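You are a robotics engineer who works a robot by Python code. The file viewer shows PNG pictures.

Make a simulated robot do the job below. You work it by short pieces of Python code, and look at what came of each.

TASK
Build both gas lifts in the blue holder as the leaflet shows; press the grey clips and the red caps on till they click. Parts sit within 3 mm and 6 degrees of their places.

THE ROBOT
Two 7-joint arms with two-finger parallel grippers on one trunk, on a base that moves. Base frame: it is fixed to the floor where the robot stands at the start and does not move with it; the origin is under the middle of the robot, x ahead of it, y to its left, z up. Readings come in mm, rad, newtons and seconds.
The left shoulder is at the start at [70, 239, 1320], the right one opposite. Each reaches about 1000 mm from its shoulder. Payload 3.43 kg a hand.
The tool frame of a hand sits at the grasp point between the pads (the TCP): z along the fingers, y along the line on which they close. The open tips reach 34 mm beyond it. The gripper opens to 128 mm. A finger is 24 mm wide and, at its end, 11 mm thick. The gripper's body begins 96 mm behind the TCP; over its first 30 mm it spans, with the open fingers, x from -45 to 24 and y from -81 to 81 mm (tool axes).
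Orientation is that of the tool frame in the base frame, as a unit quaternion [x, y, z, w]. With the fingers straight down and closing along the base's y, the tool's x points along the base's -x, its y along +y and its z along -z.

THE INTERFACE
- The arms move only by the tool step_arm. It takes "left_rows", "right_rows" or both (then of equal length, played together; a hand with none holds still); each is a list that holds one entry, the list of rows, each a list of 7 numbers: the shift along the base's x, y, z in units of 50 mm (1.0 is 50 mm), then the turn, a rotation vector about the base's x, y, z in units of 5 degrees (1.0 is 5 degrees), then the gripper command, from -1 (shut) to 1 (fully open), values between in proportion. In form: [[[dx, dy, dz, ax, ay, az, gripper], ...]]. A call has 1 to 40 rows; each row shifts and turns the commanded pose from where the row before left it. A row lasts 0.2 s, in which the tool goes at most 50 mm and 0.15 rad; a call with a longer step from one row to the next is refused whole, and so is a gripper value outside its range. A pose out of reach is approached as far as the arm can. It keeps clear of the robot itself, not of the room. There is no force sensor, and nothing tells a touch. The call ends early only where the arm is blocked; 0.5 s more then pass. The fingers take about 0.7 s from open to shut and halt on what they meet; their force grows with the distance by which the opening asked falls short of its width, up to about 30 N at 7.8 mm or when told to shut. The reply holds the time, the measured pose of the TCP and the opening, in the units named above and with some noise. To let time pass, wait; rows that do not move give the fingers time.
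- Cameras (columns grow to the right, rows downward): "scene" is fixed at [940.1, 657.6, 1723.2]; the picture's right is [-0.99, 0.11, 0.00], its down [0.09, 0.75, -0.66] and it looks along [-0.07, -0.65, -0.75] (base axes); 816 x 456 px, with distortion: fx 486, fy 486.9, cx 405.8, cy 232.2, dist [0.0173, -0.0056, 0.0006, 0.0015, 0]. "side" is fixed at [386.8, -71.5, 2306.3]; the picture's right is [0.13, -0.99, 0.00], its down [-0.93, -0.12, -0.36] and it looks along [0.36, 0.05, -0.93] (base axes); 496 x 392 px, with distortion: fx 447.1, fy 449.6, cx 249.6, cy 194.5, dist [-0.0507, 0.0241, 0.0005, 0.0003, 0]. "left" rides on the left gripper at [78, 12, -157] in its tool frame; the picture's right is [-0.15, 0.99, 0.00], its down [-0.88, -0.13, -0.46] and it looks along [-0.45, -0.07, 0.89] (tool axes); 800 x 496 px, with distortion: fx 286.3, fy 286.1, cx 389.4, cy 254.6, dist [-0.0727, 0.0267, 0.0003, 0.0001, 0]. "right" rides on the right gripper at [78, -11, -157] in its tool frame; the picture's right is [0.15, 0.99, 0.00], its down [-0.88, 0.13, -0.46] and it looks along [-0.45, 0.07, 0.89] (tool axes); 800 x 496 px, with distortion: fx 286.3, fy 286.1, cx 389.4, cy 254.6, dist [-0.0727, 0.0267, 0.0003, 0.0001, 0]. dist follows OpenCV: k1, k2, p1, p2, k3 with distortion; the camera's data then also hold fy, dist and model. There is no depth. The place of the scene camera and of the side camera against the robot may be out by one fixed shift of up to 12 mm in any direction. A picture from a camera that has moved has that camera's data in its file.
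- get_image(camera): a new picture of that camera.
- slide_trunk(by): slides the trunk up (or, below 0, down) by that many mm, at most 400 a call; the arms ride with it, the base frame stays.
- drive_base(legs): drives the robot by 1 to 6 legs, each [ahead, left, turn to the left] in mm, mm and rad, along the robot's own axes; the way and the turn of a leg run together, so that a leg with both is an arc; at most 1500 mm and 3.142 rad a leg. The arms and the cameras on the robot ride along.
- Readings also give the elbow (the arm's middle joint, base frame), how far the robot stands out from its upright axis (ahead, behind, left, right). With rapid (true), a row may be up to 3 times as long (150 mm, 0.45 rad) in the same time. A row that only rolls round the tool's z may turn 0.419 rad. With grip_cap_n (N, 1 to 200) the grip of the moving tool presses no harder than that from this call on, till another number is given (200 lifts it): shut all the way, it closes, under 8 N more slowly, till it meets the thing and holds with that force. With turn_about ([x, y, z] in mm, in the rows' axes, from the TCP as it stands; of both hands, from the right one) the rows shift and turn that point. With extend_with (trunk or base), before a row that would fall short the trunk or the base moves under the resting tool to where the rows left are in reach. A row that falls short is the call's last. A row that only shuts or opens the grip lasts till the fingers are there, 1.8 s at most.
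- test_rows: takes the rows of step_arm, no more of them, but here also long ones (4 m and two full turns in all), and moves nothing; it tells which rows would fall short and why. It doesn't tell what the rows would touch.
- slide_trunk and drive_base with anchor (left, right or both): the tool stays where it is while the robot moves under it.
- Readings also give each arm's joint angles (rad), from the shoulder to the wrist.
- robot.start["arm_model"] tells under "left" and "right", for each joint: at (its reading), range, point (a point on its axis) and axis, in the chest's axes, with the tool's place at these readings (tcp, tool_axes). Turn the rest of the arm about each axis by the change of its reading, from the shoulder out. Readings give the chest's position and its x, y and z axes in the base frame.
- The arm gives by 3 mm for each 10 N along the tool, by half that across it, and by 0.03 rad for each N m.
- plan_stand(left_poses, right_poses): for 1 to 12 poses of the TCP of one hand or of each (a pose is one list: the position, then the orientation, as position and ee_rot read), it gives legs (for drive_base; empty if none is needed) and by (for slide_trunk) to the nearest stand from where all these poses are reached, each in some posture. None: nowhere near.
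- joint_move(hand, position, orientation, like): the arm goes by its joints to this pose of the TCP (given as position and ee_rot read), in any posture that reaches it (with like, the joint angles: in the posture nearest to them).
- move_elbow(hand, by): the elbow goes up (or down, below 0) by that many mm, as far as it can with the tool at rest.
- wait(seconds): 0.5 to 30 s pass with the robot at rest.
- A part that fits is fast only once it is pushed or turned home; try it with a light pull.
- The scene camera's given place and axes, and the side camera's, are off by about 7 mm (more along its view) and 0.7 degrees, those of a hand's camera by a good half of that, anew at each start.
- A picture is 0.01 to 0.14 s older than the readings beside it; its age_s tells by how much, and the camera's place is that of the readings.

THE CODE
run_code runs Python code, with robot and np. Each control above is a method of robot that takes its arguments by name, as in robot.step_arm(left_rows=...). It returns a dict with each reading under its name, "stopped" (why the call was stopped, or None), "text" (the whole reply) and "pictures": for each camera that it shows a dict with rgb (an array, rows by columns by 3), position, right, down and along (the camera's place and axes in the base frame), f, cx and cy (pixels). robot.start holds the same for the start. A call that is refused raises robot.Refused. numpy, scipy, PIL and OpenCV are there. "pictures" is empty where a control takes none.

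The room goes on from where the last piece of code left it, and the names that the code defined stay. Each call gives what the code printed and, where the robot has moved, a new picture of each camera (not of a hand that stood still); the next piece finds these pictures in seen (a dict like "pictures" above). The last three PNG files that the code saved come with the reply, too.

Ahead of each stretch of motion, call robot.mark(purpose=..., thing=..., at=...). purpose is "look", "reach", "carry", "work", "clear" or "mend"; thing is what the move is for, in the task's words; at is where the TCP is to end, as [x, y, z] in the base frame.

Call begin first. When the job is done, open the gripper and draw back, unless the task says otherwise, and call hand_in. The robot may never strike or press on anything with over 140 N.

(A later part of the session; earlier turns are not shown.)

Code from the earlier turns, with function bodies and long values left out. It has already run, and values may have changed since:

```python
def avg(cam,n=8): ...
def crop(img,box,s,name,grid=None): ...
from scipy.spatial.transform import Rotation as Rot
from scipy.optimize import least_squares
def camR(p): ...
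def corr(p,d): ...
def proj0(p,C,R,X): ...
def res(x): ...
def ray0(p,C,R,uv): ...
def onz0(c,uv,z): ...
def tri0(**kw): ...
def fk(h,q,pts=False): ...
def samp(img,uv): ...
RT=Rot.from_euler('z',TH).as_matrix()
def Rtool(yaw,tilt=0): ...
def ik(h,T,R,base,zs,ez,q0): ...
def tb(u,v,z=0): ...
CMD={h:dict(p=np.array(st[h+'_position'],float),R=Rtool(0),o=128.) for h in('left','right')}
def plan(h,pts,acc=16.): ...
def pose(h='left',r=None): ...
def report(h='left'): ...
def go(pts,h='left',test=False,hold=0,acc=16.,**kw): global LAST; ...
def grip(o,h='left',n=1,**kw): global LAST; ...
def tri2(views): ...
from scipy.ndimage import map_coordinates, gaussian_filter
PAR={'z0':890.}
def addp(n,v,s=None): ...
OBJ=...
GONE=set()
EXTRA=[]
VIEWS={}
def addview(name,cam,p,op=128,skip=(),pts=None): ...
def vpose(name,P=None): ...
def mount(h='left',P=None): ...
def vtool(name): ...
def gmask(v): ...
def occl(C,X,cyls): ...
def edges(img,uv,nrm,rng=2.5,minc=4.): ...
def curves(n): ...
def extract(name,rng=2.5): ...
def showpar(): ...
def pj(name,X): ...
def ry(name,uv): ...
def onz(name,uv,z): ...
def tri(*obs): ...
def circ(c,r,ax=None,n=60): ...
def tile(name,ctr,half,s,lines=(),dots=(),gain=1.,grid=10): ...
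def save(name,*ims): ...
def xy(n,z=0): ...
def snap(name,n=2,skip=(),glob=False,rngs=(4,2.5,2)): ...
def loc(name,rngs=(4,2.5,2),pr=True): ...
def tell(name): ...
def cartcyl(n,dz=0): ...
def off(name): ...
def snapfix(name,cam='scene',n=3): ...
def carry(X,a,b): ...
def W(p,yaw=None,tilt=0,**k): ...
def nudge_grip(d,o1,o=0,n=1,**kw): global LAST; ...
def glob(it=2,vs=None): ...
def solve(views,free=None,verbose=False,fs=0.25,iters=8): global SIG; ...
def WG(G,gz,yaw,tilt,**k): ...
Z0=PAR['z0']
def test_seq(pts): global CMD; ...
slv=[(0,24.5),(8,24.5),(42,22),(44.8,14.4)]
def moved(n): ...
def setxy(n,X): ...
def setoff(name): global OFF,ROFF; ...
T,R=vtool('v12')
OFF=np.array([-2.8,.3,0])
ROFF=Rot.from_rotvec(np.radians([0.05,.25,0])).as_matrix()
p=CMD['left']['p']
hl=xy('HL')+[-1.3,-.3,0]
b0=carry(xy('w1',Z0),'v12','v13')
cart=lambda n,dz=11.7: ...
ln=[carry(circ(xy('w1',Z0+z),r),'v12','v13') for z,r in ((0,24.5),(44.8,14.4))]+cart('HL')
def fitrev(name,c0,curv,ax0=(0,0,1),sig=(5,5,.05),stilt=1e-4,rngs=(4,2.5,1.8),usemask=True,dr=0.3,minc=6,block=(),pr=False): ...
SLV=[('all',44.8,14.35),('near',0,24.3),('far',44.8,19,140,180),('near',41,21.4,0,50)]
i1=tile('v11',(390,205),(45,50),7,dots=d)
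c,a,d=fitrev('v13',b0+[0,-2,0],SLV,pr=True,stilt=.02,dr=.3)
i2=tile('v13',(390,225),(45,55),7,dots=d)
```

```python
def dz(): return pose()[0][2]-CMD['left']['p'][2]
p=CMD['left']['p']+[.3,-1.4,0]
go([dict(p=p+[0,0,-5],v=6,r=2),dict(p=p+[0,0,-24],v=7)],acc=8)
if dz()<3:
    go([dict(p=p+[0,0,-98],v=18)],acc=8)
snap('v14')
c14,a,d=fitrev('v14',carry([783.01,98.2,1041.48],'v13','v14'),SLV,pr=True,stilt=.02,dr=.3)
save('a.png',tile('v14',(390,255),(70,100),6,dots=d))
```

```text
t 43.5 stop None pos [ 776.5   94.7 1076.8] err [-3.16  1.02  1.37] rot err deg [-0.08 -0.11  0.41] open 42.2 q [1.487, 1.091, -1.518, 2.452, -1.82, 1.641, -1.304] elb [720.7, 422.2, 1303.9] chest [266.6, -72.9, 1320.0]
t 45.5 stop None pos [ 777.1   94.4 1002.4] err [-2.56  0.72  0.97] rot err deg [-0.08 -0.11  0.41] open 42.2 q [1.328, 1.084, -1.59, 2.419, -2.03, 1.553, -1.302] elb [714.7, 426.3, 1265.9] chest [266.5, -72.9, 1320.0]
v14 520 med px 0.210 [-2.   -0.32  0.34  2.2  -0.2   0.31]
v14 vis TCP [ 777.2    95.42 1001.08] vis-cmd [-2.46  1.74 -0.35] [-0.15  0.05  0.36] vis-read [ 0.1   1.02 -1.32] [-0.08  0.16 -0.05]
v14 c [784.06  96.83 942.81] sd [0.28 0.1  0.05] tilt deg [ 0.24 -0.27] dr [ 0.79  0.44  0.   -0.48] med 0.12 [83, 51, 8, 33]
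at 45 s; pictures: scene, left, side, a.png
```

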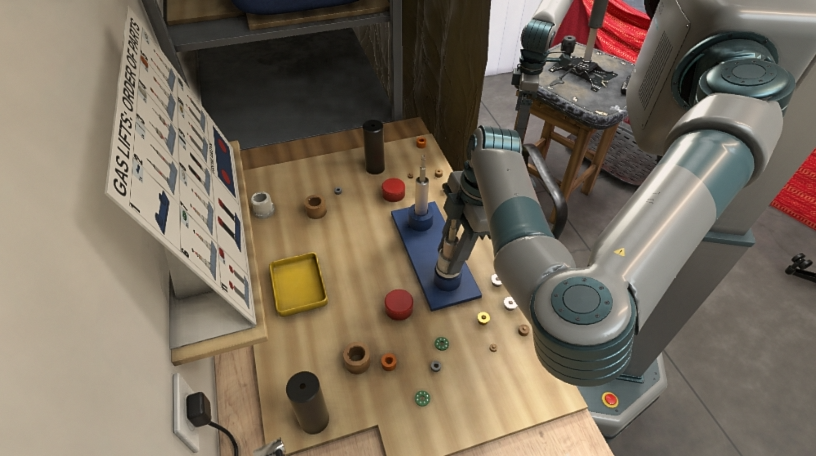

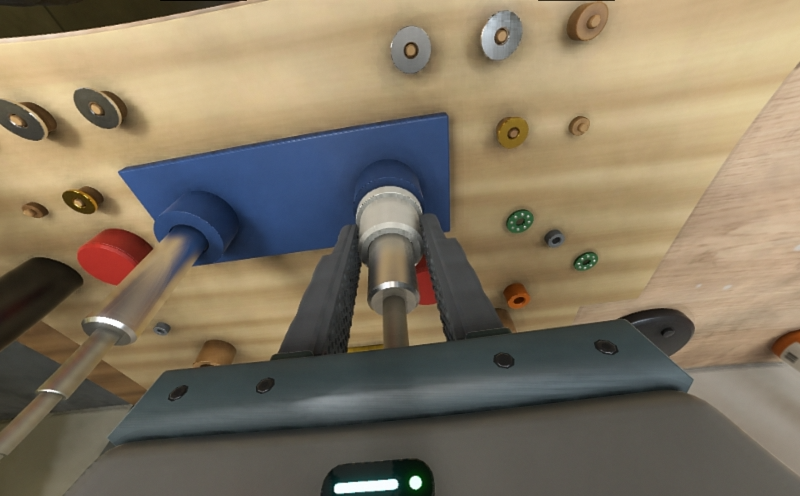

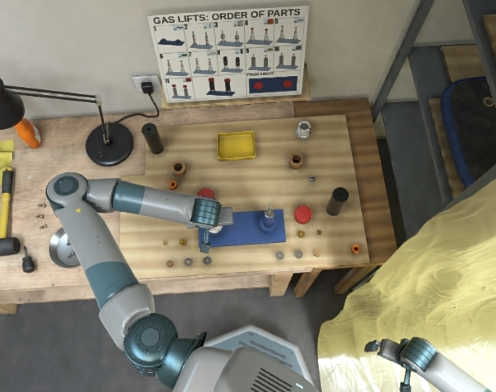

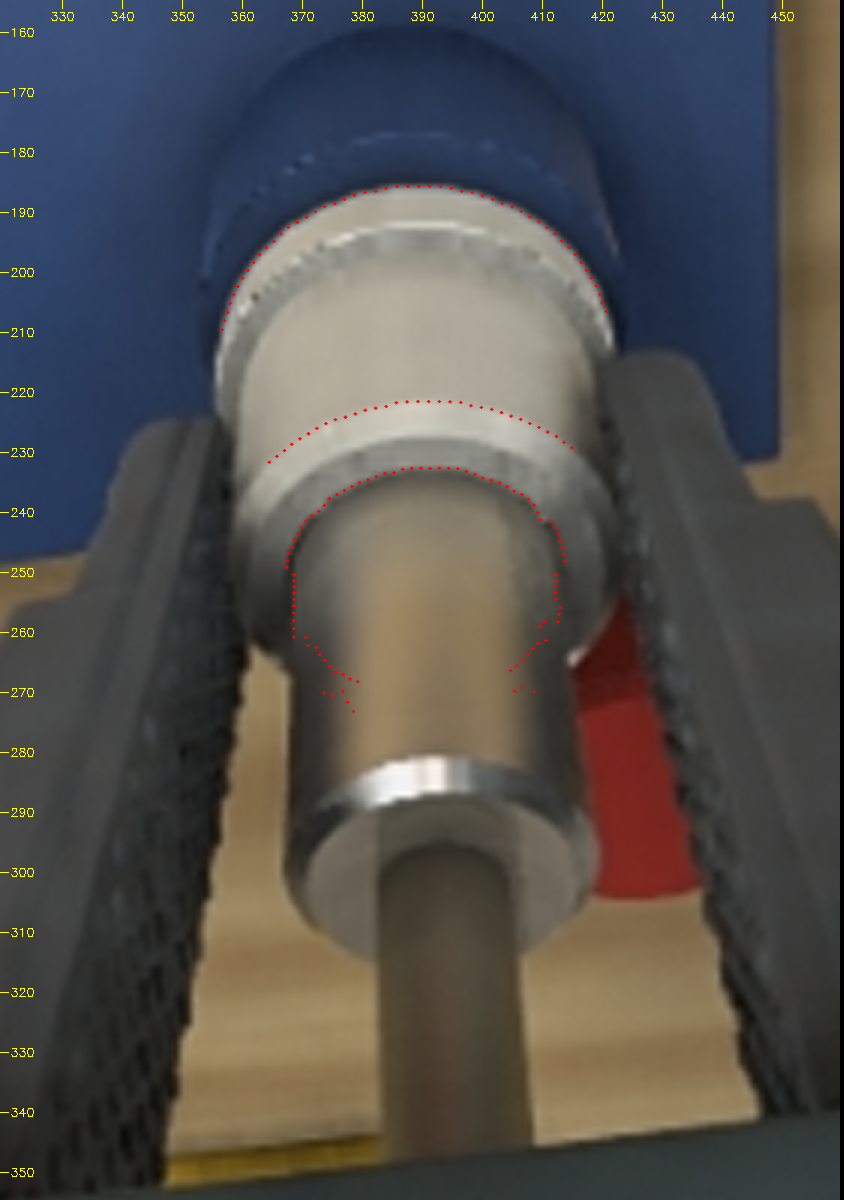

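```python
robot.mark(purpose='clear',thing='white sleeve on the left cartridge',at=[865,112,1060])
grip(64)
robot.mark(purpose='reach',thing='white sleeve for the right lift',at=[1164,-156,940])
p=CMD['left']['p']; OFF=np.array([-2.5,-.5,0]); ROFF=Rot.from_rotvec(np.radians([0,.25,0])).as_matrix()
go([dict(p=p+[3,.6,38],v=22,r=18),dict(p=p+[85,16,58],v=32,r=40,o=70),WG(xy('w2',Z0+95)+[-65,12,0],24,0,30,v=36,r=30),WG(xy('w2',Z0+72)+[-20,0,0],24,0,30,v=18)],acc=12)
EXTRA[:]=cartcyl('HL',12)+cartcyl('HR',12)+[(PAR['HL_x'],PAR['HL_y'],27,937,983)]
snap('v15'); snapfix('c15')
c,a,d=fitrev('v15',xy('w2',Z0),SLV,pr=True,dr=.5)
T,R=vtool('v15'); print('G in tool',R.T@(c+[-20,0,72]-T))
save('a.png',tile('v15',(390,225),(85,70),6,dots=d),tile('c15',xy('HL',970),(30,42),10,[circ(xy('HL',937+z),r) for z,r in ((0,24.5),(44.8,19.7))]))
```

```text
t 46.0 stop None pos [ 777.1   94.1 1002.6] err [-2.56  0.42  1.17] rot err deg [-0.09  0.    0.41] open 64.2 q [1.328, 1.084, -1.59, 2.419, -2.028, 1.555, -1.302] elb [714.6, 426.3, 1265.7] chest [266.5, -73.0, 1320.0]
t 50.4 stop None pos [1145.7 -156.2  982.3] err [-1.01 -0.74 -0.  ] rot err deg [ 0.14  0.23 -0.08] open 69.8 q [1.391, 0.297, -1.592, 1.016, -2.164, 1.164, -1.988] elb [820.1, 112.4, 1246.6] chest [267.3, -73.7, 1320.4]
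v15 53 med px 0.227 [-0.04 -0.34 -0.48  0.27  0.85 -0.92]
v15 vis TCP [1143.79 -154.5   981.94] vis-cmd [-2.92  0.96 -0.37] [0.11 0.24 0.07] vis-read [-1.91  1.7  -0.36] [-0.03  0.01  0.15]
v15 c [1176.92 -155.96  889.52] sd [0.14 0.09 0.05] tilt deg [-0. -0.] dr [ 0.41  0.11  0.42 -0.81] med 0.17 [86, 48, 25, 13]
G in tool [-1.16 -1.52 24.24]
at 50 s; pictures: scene, left, side, a.png
```

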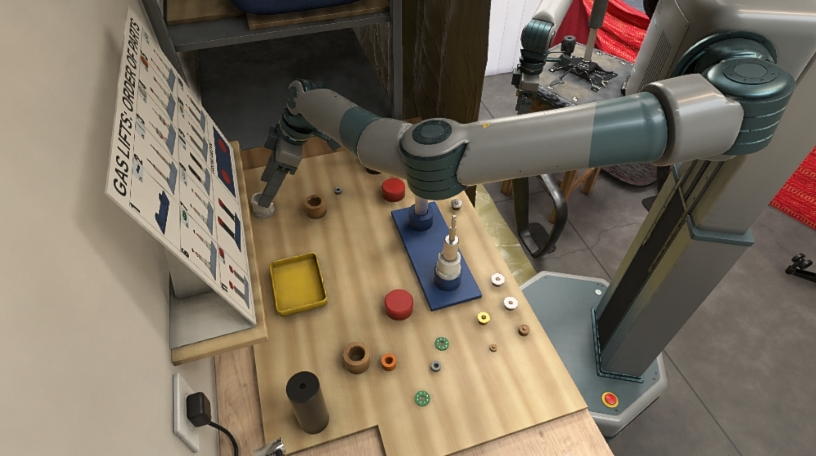

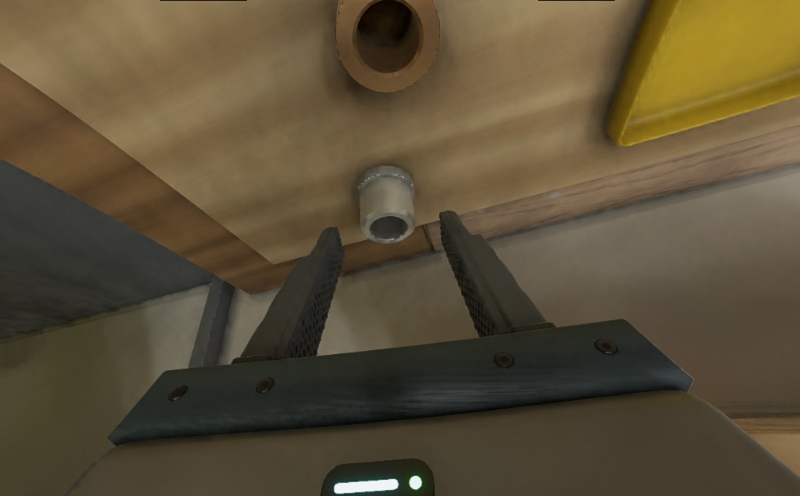

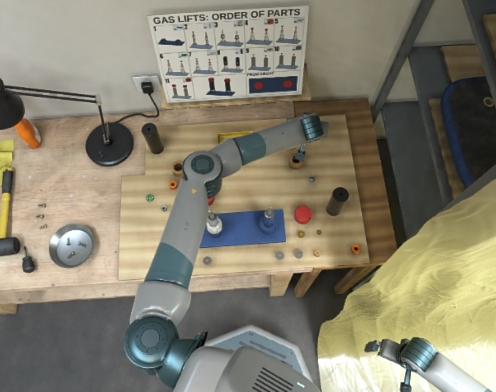

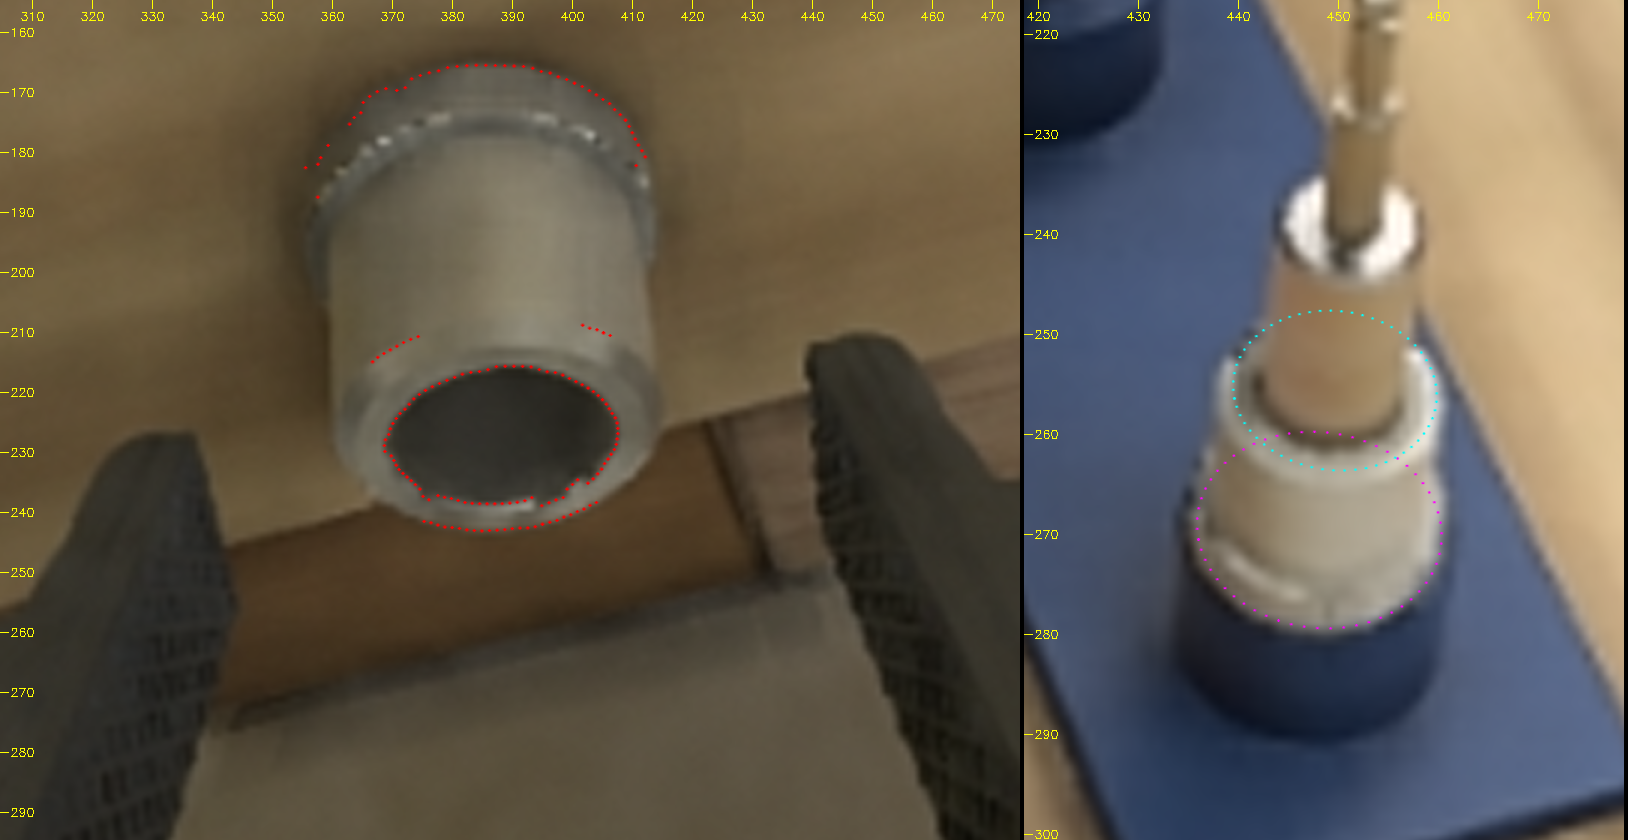

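```python
OFF=np.array([-2.9,-.2,-.3]); w2=c.copy()
go([WG(w2+[0,0,30],24,0,30,o=60,v=14)],acc=10)
snap('v16',rngs=(3,2)); c,a,d=fitrev('v16',w2,SLV,pr=True,dr=.5); T,R=vtool('v16'); g=R.T@(c+[0,0,30]-T); print('G in tool',g)
if abs(g[1])<2.5 and abs(g[0])<4: grip(0)
snap('v17',rngs=(3,2)); c17,a17,d=fitrev('v17',c,SLV,pr=True,dr=.3,stilt=.02)
save('a.png',tile('v17',(390,225),(85,70),6,dots=d))
```

```text
t 51.9 stop None pos [1166.6 -155.   938.7] err [-1.22  0.76 -1.91] rot err deg [ 0.22 -0.02  0.06] open 59.6 q [1.335, 0.225, -1.599, 0.815, -2.159, 1.056, -2.075] elb [813.1, 83.1, 1222.2] chest [267.5, -74.0, 1320.4]
v16 48 med px 0.273 [-0.07 -1.78 -0.01  0.91 -0.09 -0.11]
v16 vis TCP [1165.23 -154.01  938.02] vis-cmd [-2.6   1.75 -2.58] [ 0.33 -0.07 -0.05] vis-read [-1.37  0.99 -0.68] [ 0.11 -0.05 -0.11]
v16 c [1177.34 -156.15  889.52] sd [0.12 0.06 0.05] tilt deg [ 0. -0.] dr [ 0.74  0.53 -0.02 -1.1 ] med 0.11 [106, 46, 27, 31]
G in tool [-1.13 -2.24 22.08]
t 52.8 stop None pos [1166.4 -155.3  938.6] err [-1.42  0.46 -2.01] rot err deg [ 0.11 -0.02  0.03] open 41.6 q [1.335, 0.225, -1.597, 0.813, -2.157, 1.054, -2.075] elb [810.9, 80.3, 1220.0] chest [267.3, -73.8, 1320.4]
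v17 27 med px 0.547 [ 0.28  0.26  0.15 -0.12  0.18 -0.01]
v17 vis TCP [1166.38 -154.19  939.6 ] vis-cmd [-1.44  1.57 -1.01] [ 0.24 -0.07 -0.05] vis-read [-0.02  1.11  1.  ] [ 0.13 -0.05 -0.08]
v17 c [1180.99 -153.65  889.54] sd [0.32 0.23 0.05] tilt deg [-0.45 -0.61] dr [ 0.18  0.61  0.53 -0.13] med 0.28 [103, 45, 27, 9]
at 53 s; pictures: scene, left, side, a.png
```

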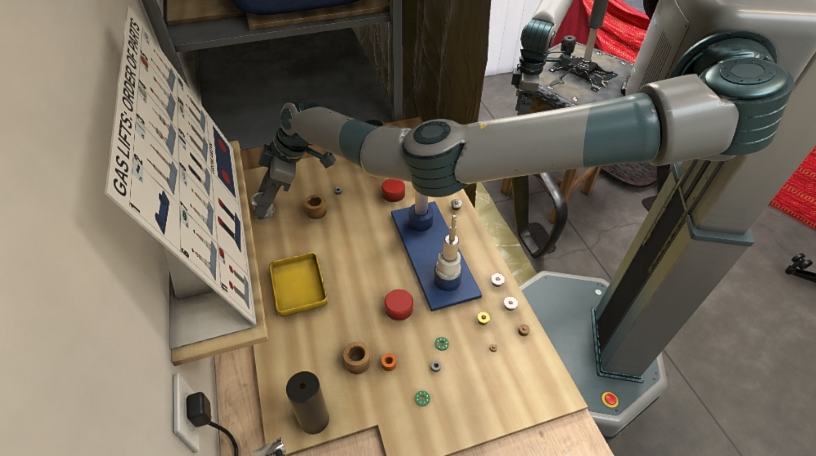

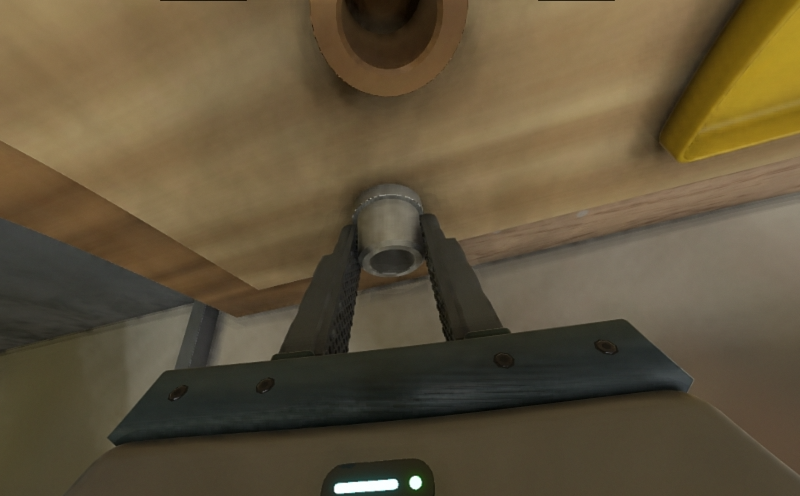

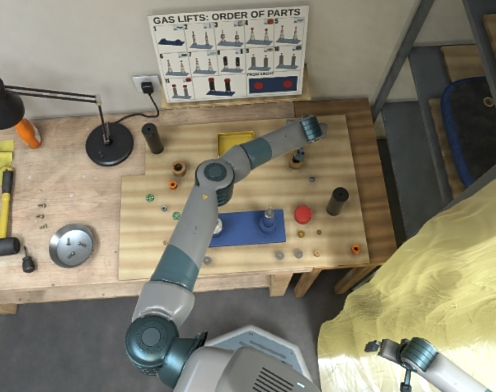

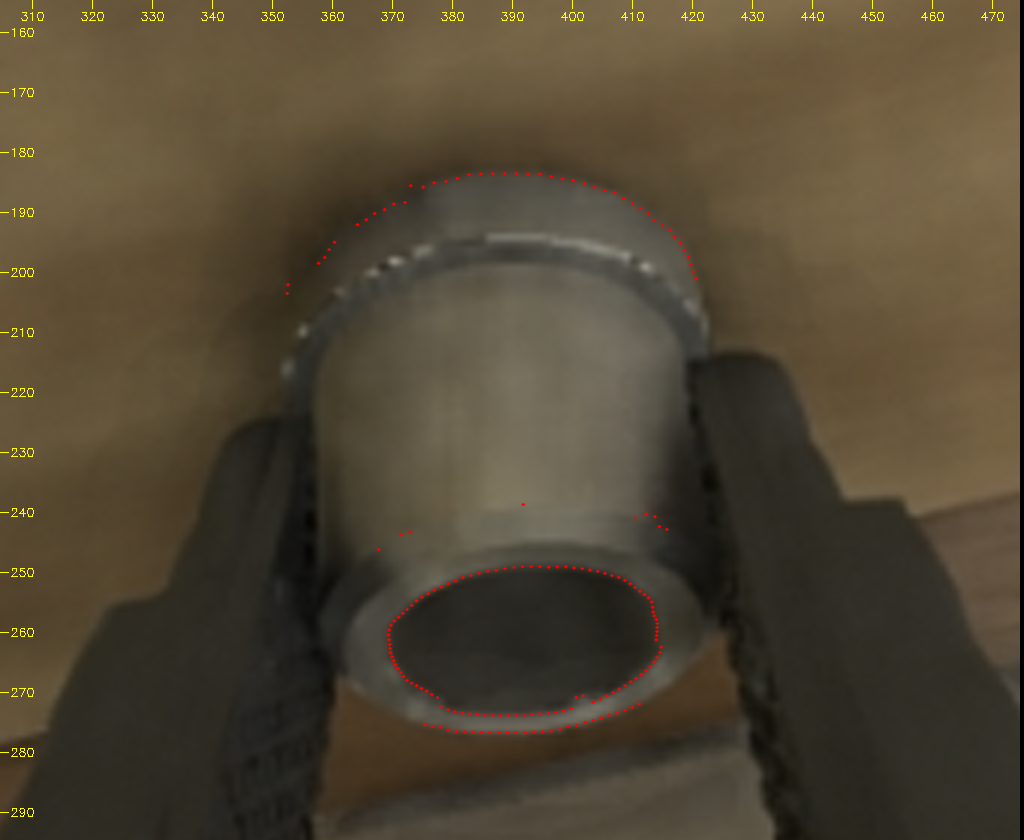

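```python
c17,a17,d=fitrev('v17',[1179.5,-153.7,Z0+1.2],SLV,pr=True,dr=.3,stilt=.01)
T,R=vtool('v17'); HELD=R.T@(c17-T); HAX=R.T@a17; print(HELD,HAX)
def WH(X,yaw,tilt=0,**k):
    return W(np.array(X,float)-Rtool(yaw,tilt)@HELD,yaw,tilt,**k)
robot.mark(purpose='carry',thing='white sleeve onto the right cartridge',at=[803,-67,988])
OFF=np.array([-2.3,1.2,-.3]); ROFF=Rot.from_rotvec(np.radians([0,.1,.2])).as_matrix()
p=CMD['left']['p']
pts=[dict(p=p+[-85,8,72],v=24,r=40),WH(xy('HR',1133)+[70,-15,0],-15,30,r=40),WH(xy('HR',1133),-15,30,v=25,r=18),WH(xy('HR',1041),-15,30,v=22)]
go(pts,acc=12)
GONE.add('w2'); EXTRA.append((PAR['HR_x'],PAR['HR_y'],28,1040,1090))
snap('v18'); snapfix('c18')
T,R=vtool('v18'); c18,a,d=fitrev('v18',T+R@HELD,SLV,pr=True,stilt=.01,dr=.3); print(c18-xy('HR'))
ln=[circ(c18+a*z,r,a) for z,r in ((0,24.5),(44.8,14.4))]+cart('HR')
save('a.png',tile('v18',(390,225),(60,75),7,ln),tile('c18',xy('HR',1050),(30,42),12,ln))
```

```text
v17 c [1179.72 -153.8   890.73] sd [0.24 0.19 0.05] tilt deg [-0.44 -0.36] dr [ 0.53  0.51  0.08 -0.16] med 0.17 [106, 47, 27, 14]
[13.15  0.2  48.92] [-0.5  -0.   -0.87]
t 57.5 stop None pos [ 804.9  -68.  1090.7] err [-0.89  0.01  0.46] rot err deg [0.36 0.24 0.18] open 41.6 q [1.508, 0.703, -1.581, 2.429, -2.157, 1.665, -1.415] elb [799.4, 282.8, 1295.6] chest [267.1, -73.4, 1320.8]
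v18 489 med px 0.171 [ 0.04 -1.23  0.37 -0.17  3.19 -0.02]
v18 vis TCP [ 803.44  -66.61 1089.27] vis-cmd [-2.35  1.39 -0.97] [0.3  0.18 0.22] vis-read [-1.46  1.39 -1.43] [-0.05 -0.06  0.04]
v18 c [ 815.24  -69.84 1040.3 ] sd [0.25 0.13 0.05] tilt deg [0.21 0.22] dr [ 0.05  0.44  0.47 -0.34] med 0.2 [97, 53, 25, 24]
[  -0.93    0.16 1040.3 ]
at 57 s; pictures: scene, left, side, a.png
```

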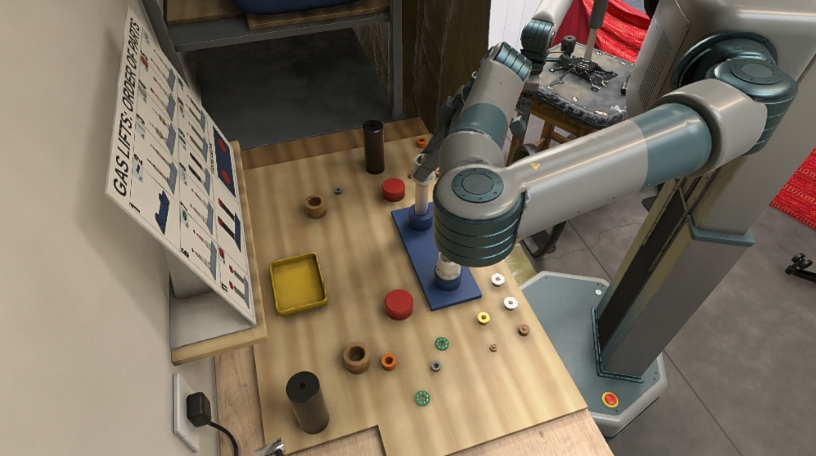

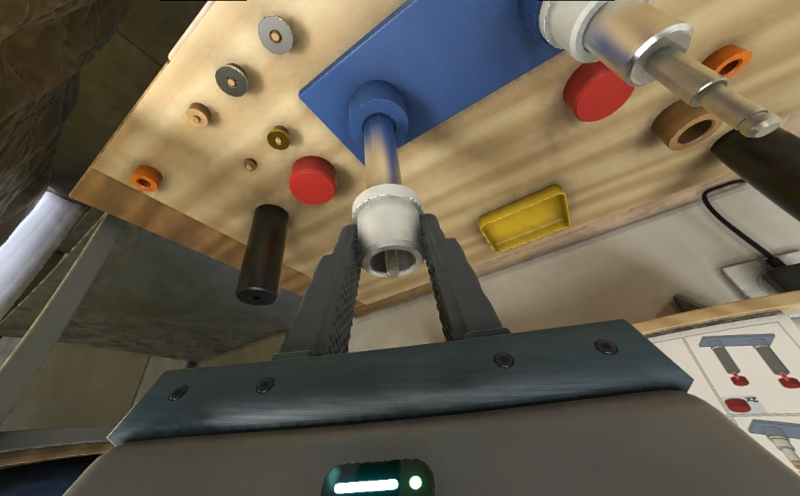

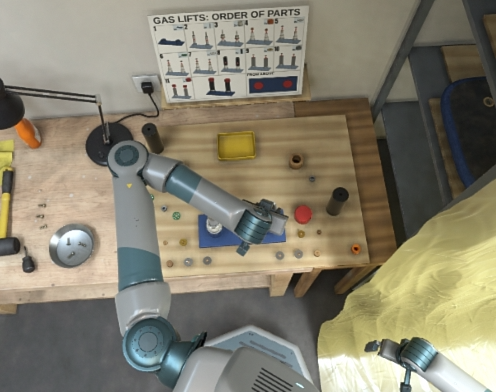

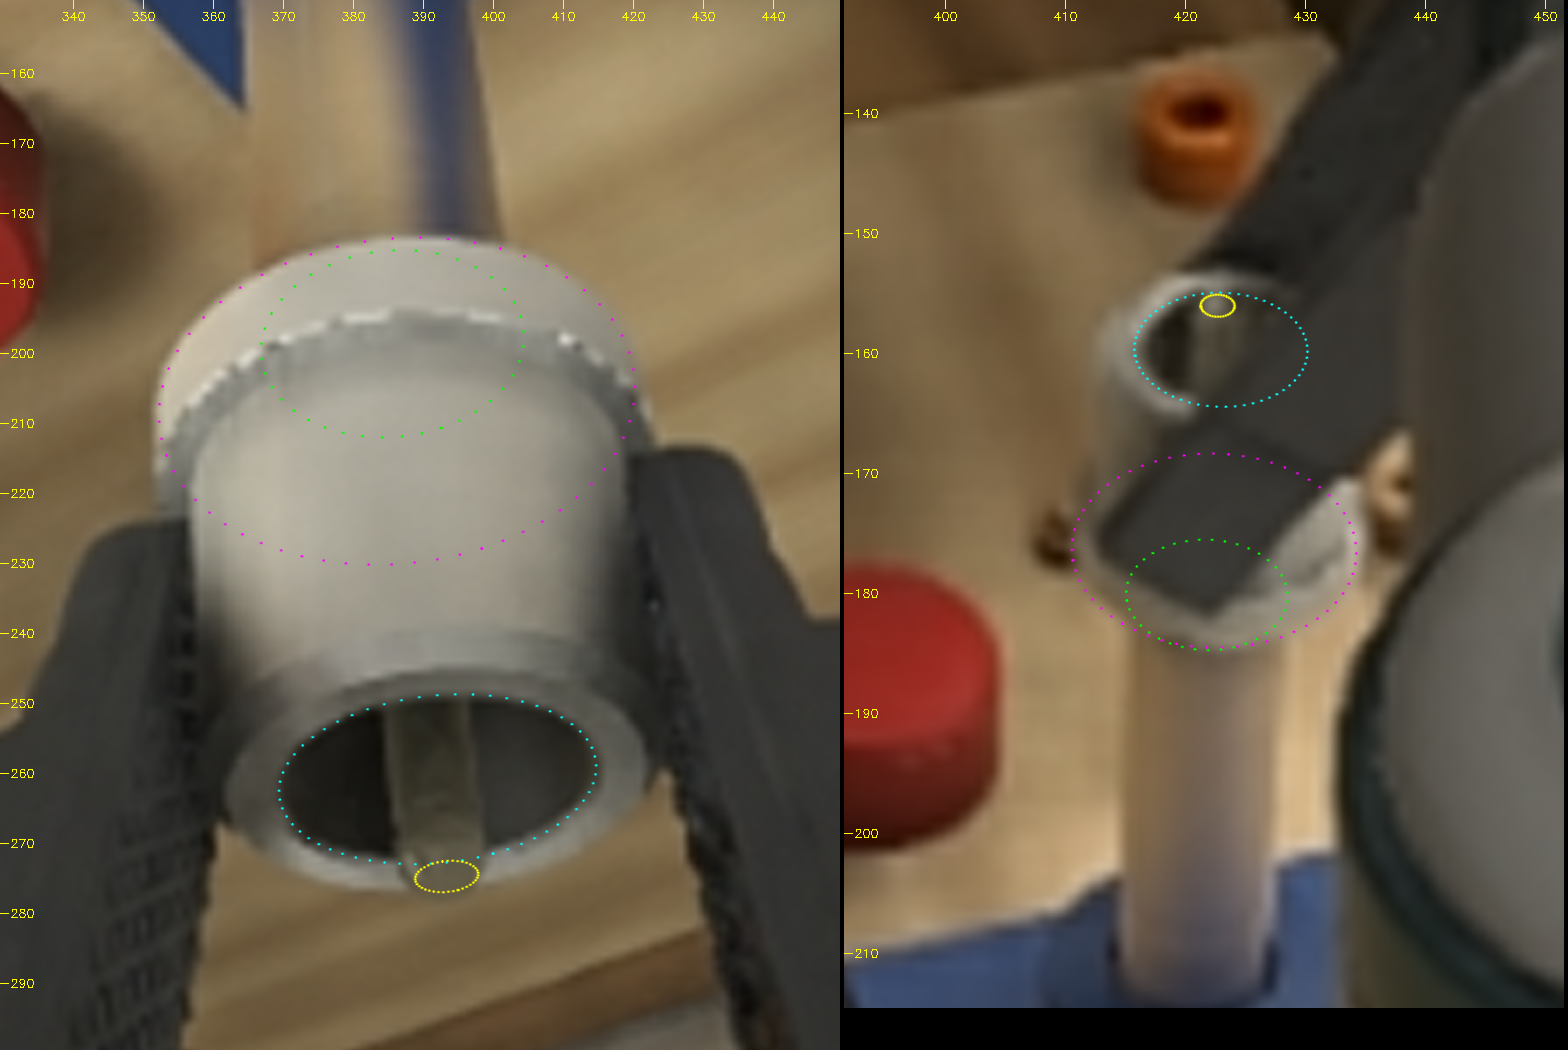

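```python
p=CMD['left']['p']+[.9,-.1,0]; d0=dz()
go([dict(p=p+[0,0,-5],v=6,r=2),dict(p=p+[0,0,-24],v=7)],acc=8)
if dz()-d0<2.5:
    go([dict(p=p+[0,0,-102],v=18)],acc=8)
snap('v19')
T,R=vtool('v19'); c19,a,d=fitrev('v19',T+R@HELD,SLV[1:2]+[('all',44.8,14.7,0,80)],pr=True,stilt=.01,dr=.3)
save('a.png',tile('v19',(390,255),(70,100),6,dots=d))
```

```text
t 58.8 stop None pos [ 804.8  -67.  1065.6] err [-1.89  1.11 -0.64] rot err deg [0.36 0.24 0.18] open 41.6 q [1.461, 0.705, -1.614, 2.421, -2.229, 1.649, -1.415] elb [800.2, 283.6, 1281.6] chest [267.2, -73.5, 1320.8]
t 60.7 stop None pos [804.6 -65.7 988.2] err [-2.09  2.41 -0.04] rot err deg [0.25 0.26 0.15] open 41.6 q [1.321, 0.702, -1.721, 2.36, -2.443, 1.574, -1.41] elb [790.8, 285.9, 1231.3] chest [265.3, -73.2, 1322.7]
v19 376 med px 0.221 [ 0.36 -0.96 -0.97 -0.7   3.62 -1.28]
v19 vis TCP [804.37 -66.35 986.66] vis-cmd [-2.32  1.75 -1.58] [0.27 0.11 0.23] vis-read [-0.23 -0.65 -1.54] [ 0.03 -0.15  0.08]
v19 c [816.21 -69.43 937.7 ] sd [0.31 0.15 0.05] tilt deg [ 0.49 -0.11] dr [ 0.6  -0.13] med 0.13 [53, 40]
at 61 s; pictures: scene, left, side, a.png
```

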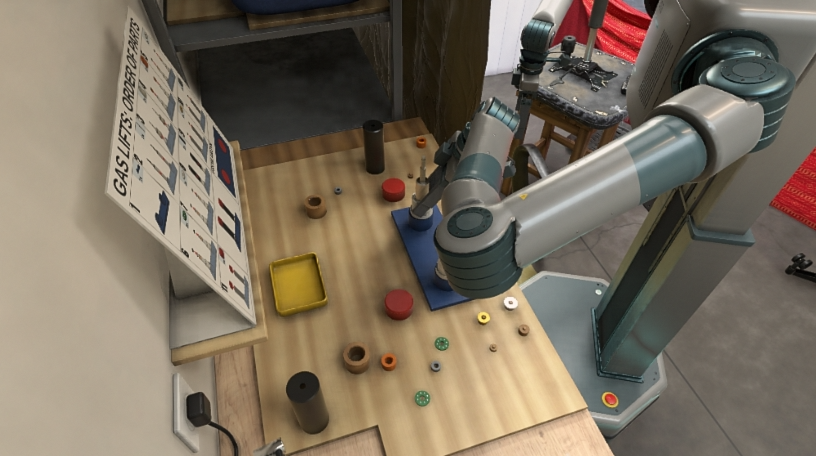

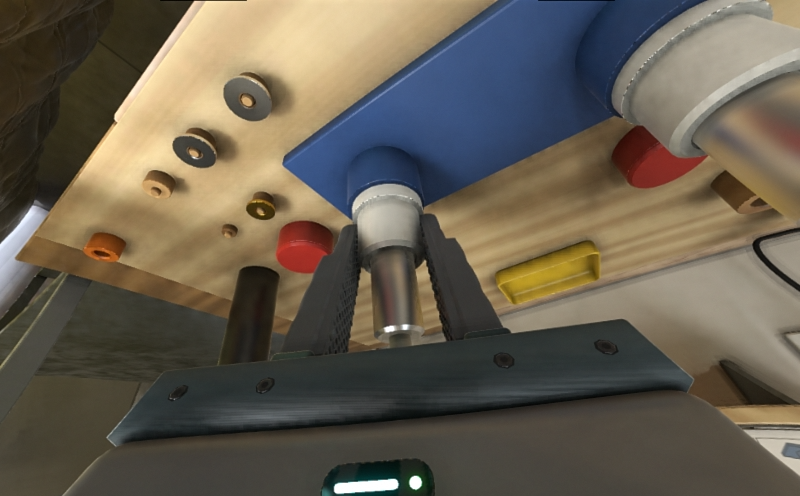

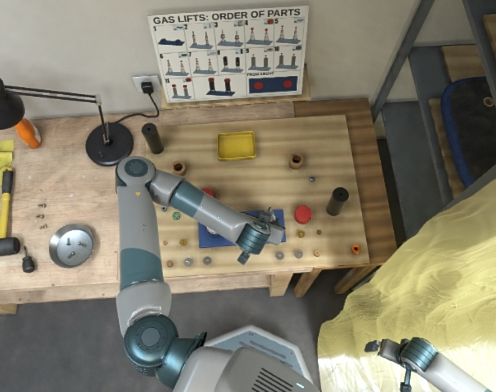

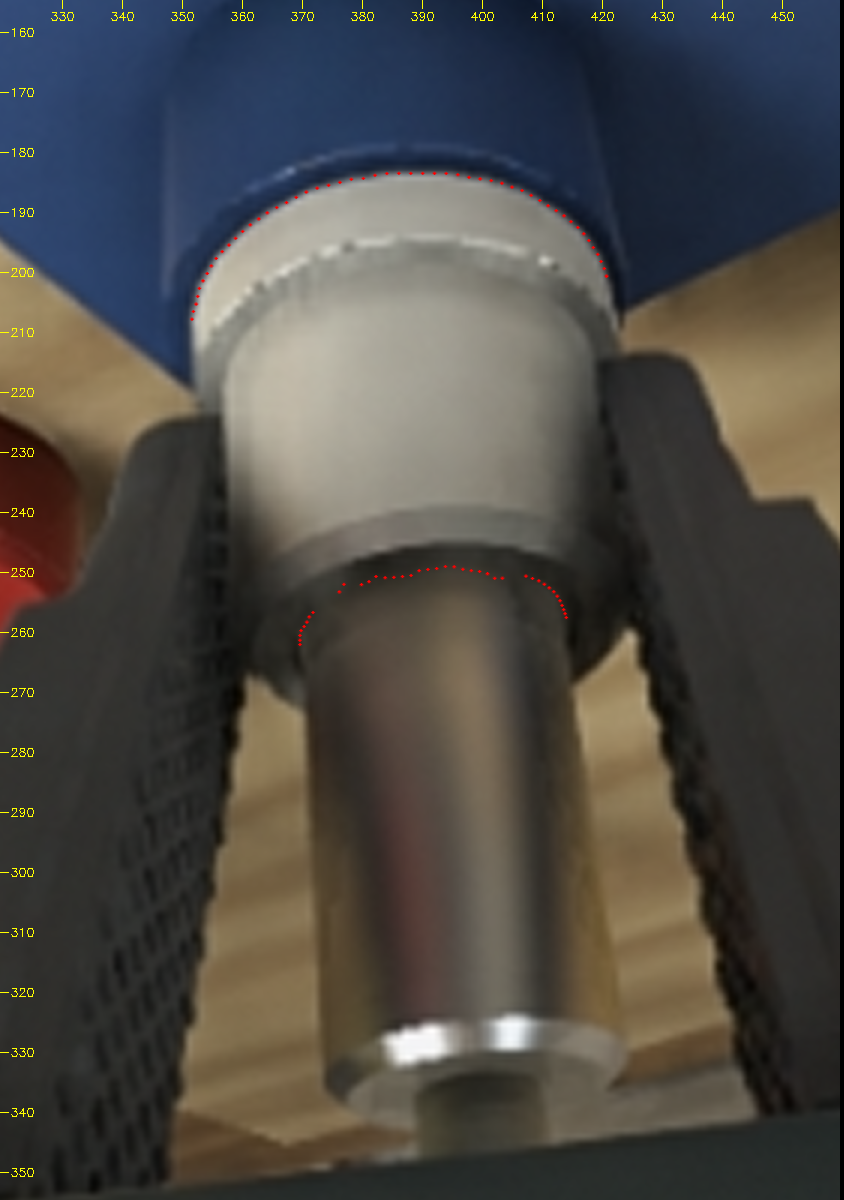

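```python
vs_=np.arange(-800,-400,2.);zs=np.arange(1250,500,-2.); Vv,Z=np.meshgrid(vs_,zs); us=np.arange(480,680,5.)
def rect(n,u):
    X=np.stack([Vv*0+u,Vv,Z],-1).reshape(-1,3)@RT.T; C,R=vpose(n); q=(X-C)@R
    uv=pj(n,X); uv[q[:,2]<0.4*np.linalg.norm(q,axis=1)]=-10
    im=np.log(VIEWS[n]['img'].mean(2)+5); im[gmask(VIEWS[n])>0]=np.nan
    return samp(im,uv.reshape(*Vv.shape,2))
use=['v1','v4','v5','v8','v9','v13','v18','v19','sscene']; sc=[]
for u in us:
    A=[]
    for n in use:
        a=rect(n,u); m=np.isfinite(a); a=np.where(m,a,0); g=lambda x,s:gaussian_filter(x,s)
        h=g(a,1.2)/(g(m*1.,1.2)+1e-6)-g(a,5)/(g(m*1.,5)+1e-6); h=np.where(m,h,0); h=h/np.sqrt(g(h*h,10)+1e-5); A.append((h,m))
    s=sum(a for a,m in A)**2-sum(a*a for a,m in A); k=sum(m*1. for a,m in A); sc.append(gaussian_filter(s/np.maximum(k*(k-1),2),10))
sc=np.array(sc); best=us[sc.argmax(0)]; conf=sc.max(0)
print('v',vs_[10::20])
for i in range(10,len(zs),25): print(zs[i],' '.join('%4d(%.1f)'%(best[i,j],conf[i,j]) for j in range(10,len(vs_),20)))
ims=[np.nan_to_num((rect(n,570)-2)*90).clip(0,255).astype(np.uint8) for n in use]
save('a.png',*[np.dstack([i]*3) for i in ims])
```

```text
v [-780. -740. -700. -660. -620. -580. -540. -500. -460. -420.]
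1230.0  480(0.0)  480(0.0)  480(0.0)  480(0.0)  480(0.0)  480(0.0)  480(0.0)  480(0.0)  480(0.0)  480(0.0)
1180.0  480(0.0)  480(0.0)  480(0.0)  480(0.0)  480(0.0)  480(0.0)  670(0.0)  670(0.0)  670(0.0)  670(0.0)
1130.0  480(0.0)  480(0.0)  675(0.0)  675(0.0)  675(0.0)  675(0.0)  675(0.0)  660(0.0)  670(0.0)  660(0.0)
1080.0  670(0.0)  670(0.0)  670(0.0)  675(0.0)  675(0.1)  675(0.1)  675(0.1)  660(0.1)  660(0.0)  660(0.1)
1030.0  670(0.0)  670(0.0)  670(0.1)  670(0.1)  675(0.1)  670(0.1)  670(0.1)  600(0.1)  605(0.1)  605(0.2)
980.0  660(0.2)  660(0.1)  630(0.1)  595(0.2)  670(0.2)  570(0.2)  580(0.2)  545(0.3)  555(0.5)  565(0.3)
930.0  600(0.3)  615(0.3)  570(0.6)  580(0.4)  545(0.4)  535(0.5)  540(0.6)  545(0.4)  555(0.8)  565(0.3)
880.0  540(0.7)  550(0.9)  565(0.7)  670(0.5)  675(0.5)  495(0.6)  540(0.5)  545(0.4)  555(0.8)  670(0.5)
830.0  535(0.8)  550(0.9)  555(0.8)  560(0.6)  535(0.4)  535(0.9)  540(0.6)  545(0.4)  545(0.9)  550(0.2)
780.0  540(0.8)  550(0.6)  550(0.6)  550(0.4)  545(0.3)  530(0.5)  540(0.4)  535(0.3)  535(0.7)  505(0.2)
730.0  535(0.5)  545(0.3)  550(0.3)  535(0.5)  530(0.4)  535(0.4)  540(0.3)  525(0.4)  530(0.8)  535(0.1)
680.0  540(0.3)  510(0.1)  545(0.3)  540(0.3)  525(0.2)  540(0.3)  545(0.5)  520(0.4)  525(0.8)  570(0.1)
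630.0  495(0.2)  540(0.1)  540(0.2)  540(0.2)  530(0.2)  540(0.2)  540(0.3)  515(0.5)  520(0.8)  525(0.1)
580.0  545(0.2)  545(0.1)  535(0.3)  530(0.3)  530(0.3)  535(0.2)  540(0.1)  515(0.3)  515(0.6)  545(0.1)
530.0  545(0.2)  540(0.2)  525(0.3)  520(0.4)  525(0.3)  535(0.2)  535(0.1)  510(0.3)  515(0.5)  545(0.2)
at 61 s; pictures: a.png
```

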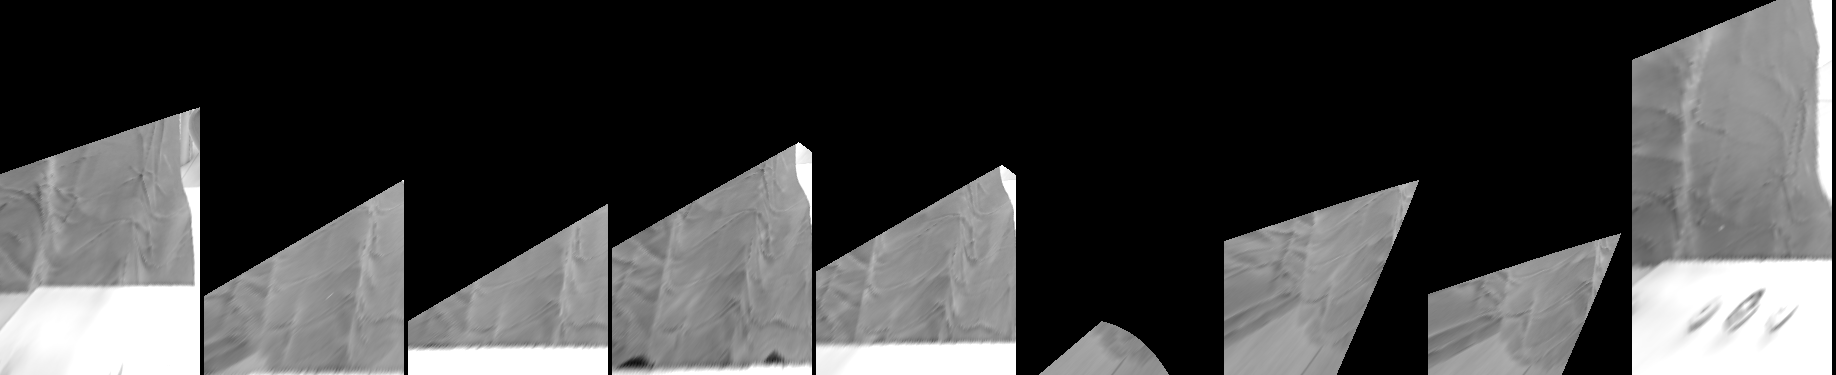

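```python
robot.mark(purpose='clear',thing='white sleeve on the right cartridge',at=[804,-66,1077])
grip(62)
LAST=robot.slide_trunk(by=90); CMD['left']['p']=CMD['left']['p']+[0,0,90]; report()
OFF=np.array([-2.3,.5,-.5]); ROFF=Rot.from_rotvec(np.radians([.1,.15,.1])).as_matrix()
p=CMD['left']['p']
pts=[dict(p=p+[-32,9,42],v=22,r=25),W(xy('oR',1085)+[0,140,0],-22,8,r=60,o=54),W(xy('oR',1020),-30,0,r=30,o=50),W(xy('oR',966),v=20)]
go(pts,test=True)
```

```text
t 61.3 stop None pos [804.5 -65.4 988.3] err [-2.19  2.71  0.06] rot err deg [0.25 0.26 0.15] open 61.8 q [1.323, 0.702, -1.721, 2.36, -2.442, 1.574, -1.41] elb [790.8, 285.9, 1231.3] chest [265.2, -73.1, 1322.7]
t 62.9 stop None pos [ 804.2  -66.7 1076.8] err [-2.49  1.41 -1.44] rot err deg [0.25 0.26 0.15] open 61.8 q [1.325, 0.702, -1.724, 2.36, -2.442, 1.571, -1.408] elb [795.1, 282.9, 1322.6] chest [265.4, -72.4, 1411.5]
14 every row is in reach
at 63 s; pictures: scene, right, left, side
```

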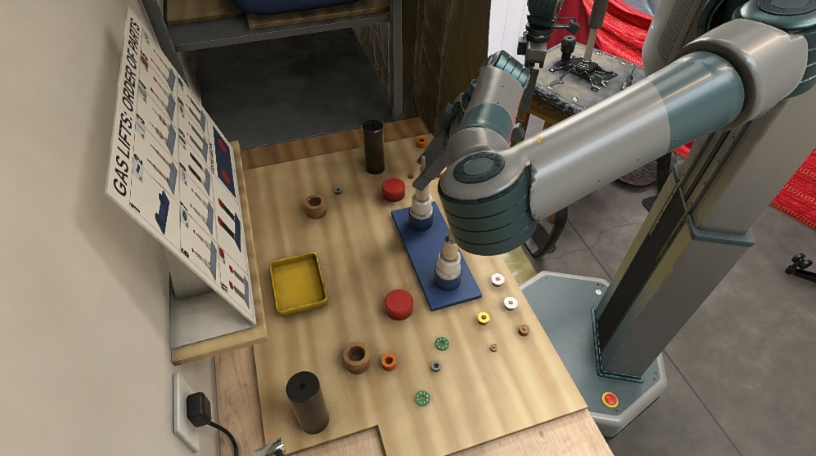

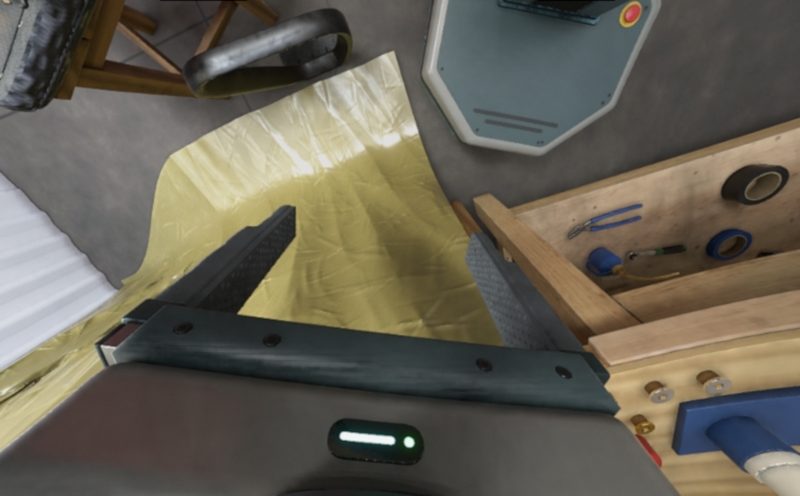

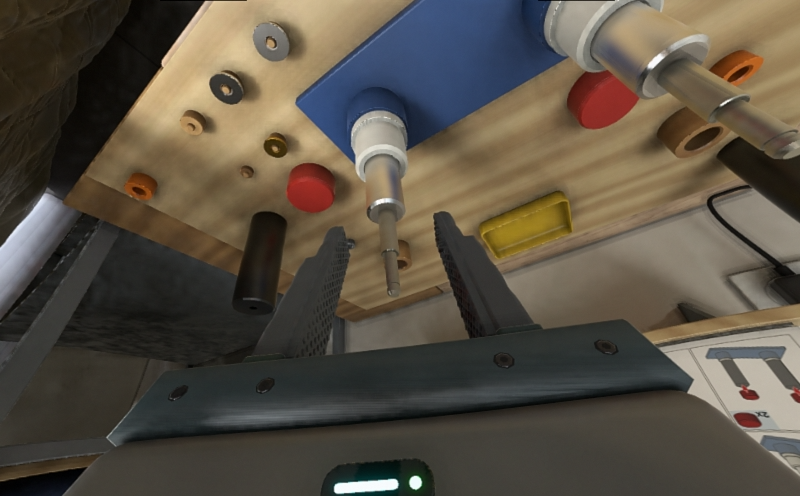

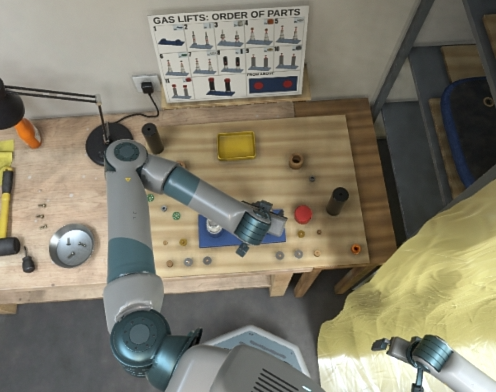

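```python
EXTRA[:]=cartcyl('HL',12)+cartcyl('HR',12)+[(PAR[n+'_x'],PAR[n+'_y'],26,937,983) for n in('HL','HR')]
snap('v20')
def boxpts(x0,x1,y0,y1,z0,z1,st=6):
    g=[np.linspace(a,b,max(2,int(abs(b-a)/st)+1)) for a,b in((x0,x1),(y0,y1),(z0,z1))]; X=np.stack(np.meshgrid(*g),-1).reshape(-1,3)
    return X[(X[:,0]==x0)|(X[:,0]==x1)|(X[:,1]==y0)|(X[:,1]==y1)|(X[:,2]==z0)|(X[:,2]==z1)]
FP=np.vstack([boxpts(-12,12,0,11,5,34,5),boxpts(-12,12,0,20,-96,5)]); BODY=np.vstack([boxpts(-45,24,-81,81,-170,-96,9),boxpts(55,100,-12,36,-185,-145,9),boxpts(-55,55,-55,55,-290,-170,14)])
def obstacles(skip=()):
    o={n:(PAR[n+'_x'],PAR[n+'_y'],PAR[t+'_r'],Z0,PAR[t+'_z']+(6 if t in('steel','brass') else 0)) for n,t in OBJ.items() if n not in GONE and n not in skip}
    for n in('HL','HR'):
        if n not in skip:
            for i,(r,z) in enumerate(STACK[n]): o[f'{n}{i}']=(PAR[n+'_x'],PAR[n+'_y'],r,Z0,z)
    o['lamp']=(1060,490,35,Z0,1180); return o
STACK={n:[(24.5,982),(14,1032),(5.5,1065),(4,1095)] for n in('HL','HR')}
def clear(pts,skip=(),held=None,acc=12,lim=25):
    rows,_=plan('left',pts,acc); c=CMD['left']; P=[c['p']+OFF]; Rs=[ROFF@c['R']]; O=[max(c['o'],LAST['left_opening'])]
    for r in rows:
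        for k in range(4): P.append(P[-1]+np.array(r[:3])*12.5); Rs.append(Rot.from_rotvec(np.radians(np.array(r[3:6])*1.25)).as_matrix()@Rs[-1]); O.append((r[6]+1)*64 if held is None else O[0])
    P=np.array(P); Ps=gaussian_filter(np.vstack([P,[P[-1]]*8]),(3,0),mode='nearest')[:len(P)]; ob=obstacles(skip); best={}
    for Q in(P,Ps):
        for i,(p,R,o) in enumerate(zip(Q,Rs,O)):
            for part,X in [('fing',np.vstack([FP+[0,o/2,0],(FP+[0,o/2,0])*[1,-1,1]])),('body',BODY)]+([('held',held)] if held is not None else []):
                X=p+X@R.T; ds={}
                for n,(x,y,r,z0,z1) in ob.items():
                    a=np.hypot(X[:,0]-x,X[:,1]-y)-r; b=X[:,2]-z1; ds[n]=(np.hypot(np.maximum(a,0),np.maximum(b,0))+np.minimum(np.maximum(a,b),0)).min()
                U=X@RT
                for n,lo,hi in(('shelf',(1131,-385,1075),(1300,85,1400)),('sheet',(520,-2000,0),(590,-440,2000))): ds[n]=np.linalg.norm(np.maximum(np.maximum(lo-U,U-hi),0),axis=1).min()
                for n,d in ds.items():
                    if d<best.get((part,n),(lim,))[0]: best[(part,n)]=(round(float(d),1),i//4)
    print(len(rows),'rows; clearances',best)
pts=[dict(p=p+[-8,2,74],v=24,r=22),W(xy('oR',1110)+[0,150,0],-22,10,r=60,o=54),W(xy('oR',1020),-30,0,r=30,o=50),W(xy('oR',966),v=20)]
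clear(pts); go(pts,test=True,acc=12)
ROD=[('near',1029.7,14,0,60),('all',1031.7,12,0,100),('side',(1038,1060),5.5),('near',1064,5.5,0,70),('side',(1070,1090),3.9),('all',1094.8,2.7)]
ims=[]
for n,h in(('v20','HR'),('v8','HL'),('v13','HR'),('v18','HL')):
    c,a,d=fitrev(n,xy(h,901),[(k[0],np.array(k[1])-901)+k[2:] for k in ROD],sig=(.3,.3,.05),stilt=.01,pr=True,rngs=(2.5,2,1.5),minc=3)
    print('  tip',c+a*193.8-xy(h)); ims.append(tile(n,xy(h,1068),(80,60) if n!='v20' else (25,60),6,[circ(c+a*(k[1]-901),k[2]) for k in ROD if k[0]!='side']))
save('a.png',ims[0],ims[3]); save('b.png',ims[1],ims[2])
```

```text
v20 465 med px 0.159 [ 0.38 -2.53 -0.09  0.39  0.97 -1.75]
v20 vis TCP [ 804.14  -65.15 1076.09] vis-cmd [-2.55  2.96 -2.15] [0.29 0.27 0.22] vis-read [-0.06  1.55 -0.71] [0.04 0.01 0.07]
16 rows; clearances {('fing', 'HR1'): (19.7, 0), ('fing', 'HR2'): (24.8, 1), ('fing', 'HR3'): (10.1, 5), ('body', 'sheet'): (18.8, 14)}
16 every row is in reach
v20 c [816.12 -69.85 901.  ] sd [0.29 0.25 0.05] tilt deg [-0.15  0.28] dr [ 0.13  0.01  0.34 -0.14  0.05 -0.01] med 0.12 [21, 30, 20, 8, 18, 16]
  tip [  -0.55    1.1  1094.8 ]
v8 c [783.36  96.44 901.  ] sd [0.23 0.28 0.05] tilt deg [-0.02  0.05] dr [ 0.35  0.25  0.35 -0.29  0.02  0.09] med 0.19 [19, 28, 14, 7, 13, 15]
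  tip [   0.14   -0.08 1094.8 ]
v13 c [816.01 -69.96 901.  ] sd [0.27 0.27 0.05] tilt deg [ 0.15 -0.2 ] dr [ 0.26  0.03  0.27 -0.16 -0.02 -0.08] med 0.15 [17, 26, 16, 6, 16, 16]
  tip [   0.36   -0.62 1094.8 ]
v18 c [783.32  96.4  901.  ] sd [0.24 0.25 0.05] tilt deg [-0.06 -0.02] dr [ 0.06  0.    0.48 -0.04  0.08  0.05] med 0.23 [22, 30, 18, 2, 16, 16]
  tip [  -0.07   -0.37 1094.8 ]
at 63 s; pictures: scene, side, a.png, b.png
```

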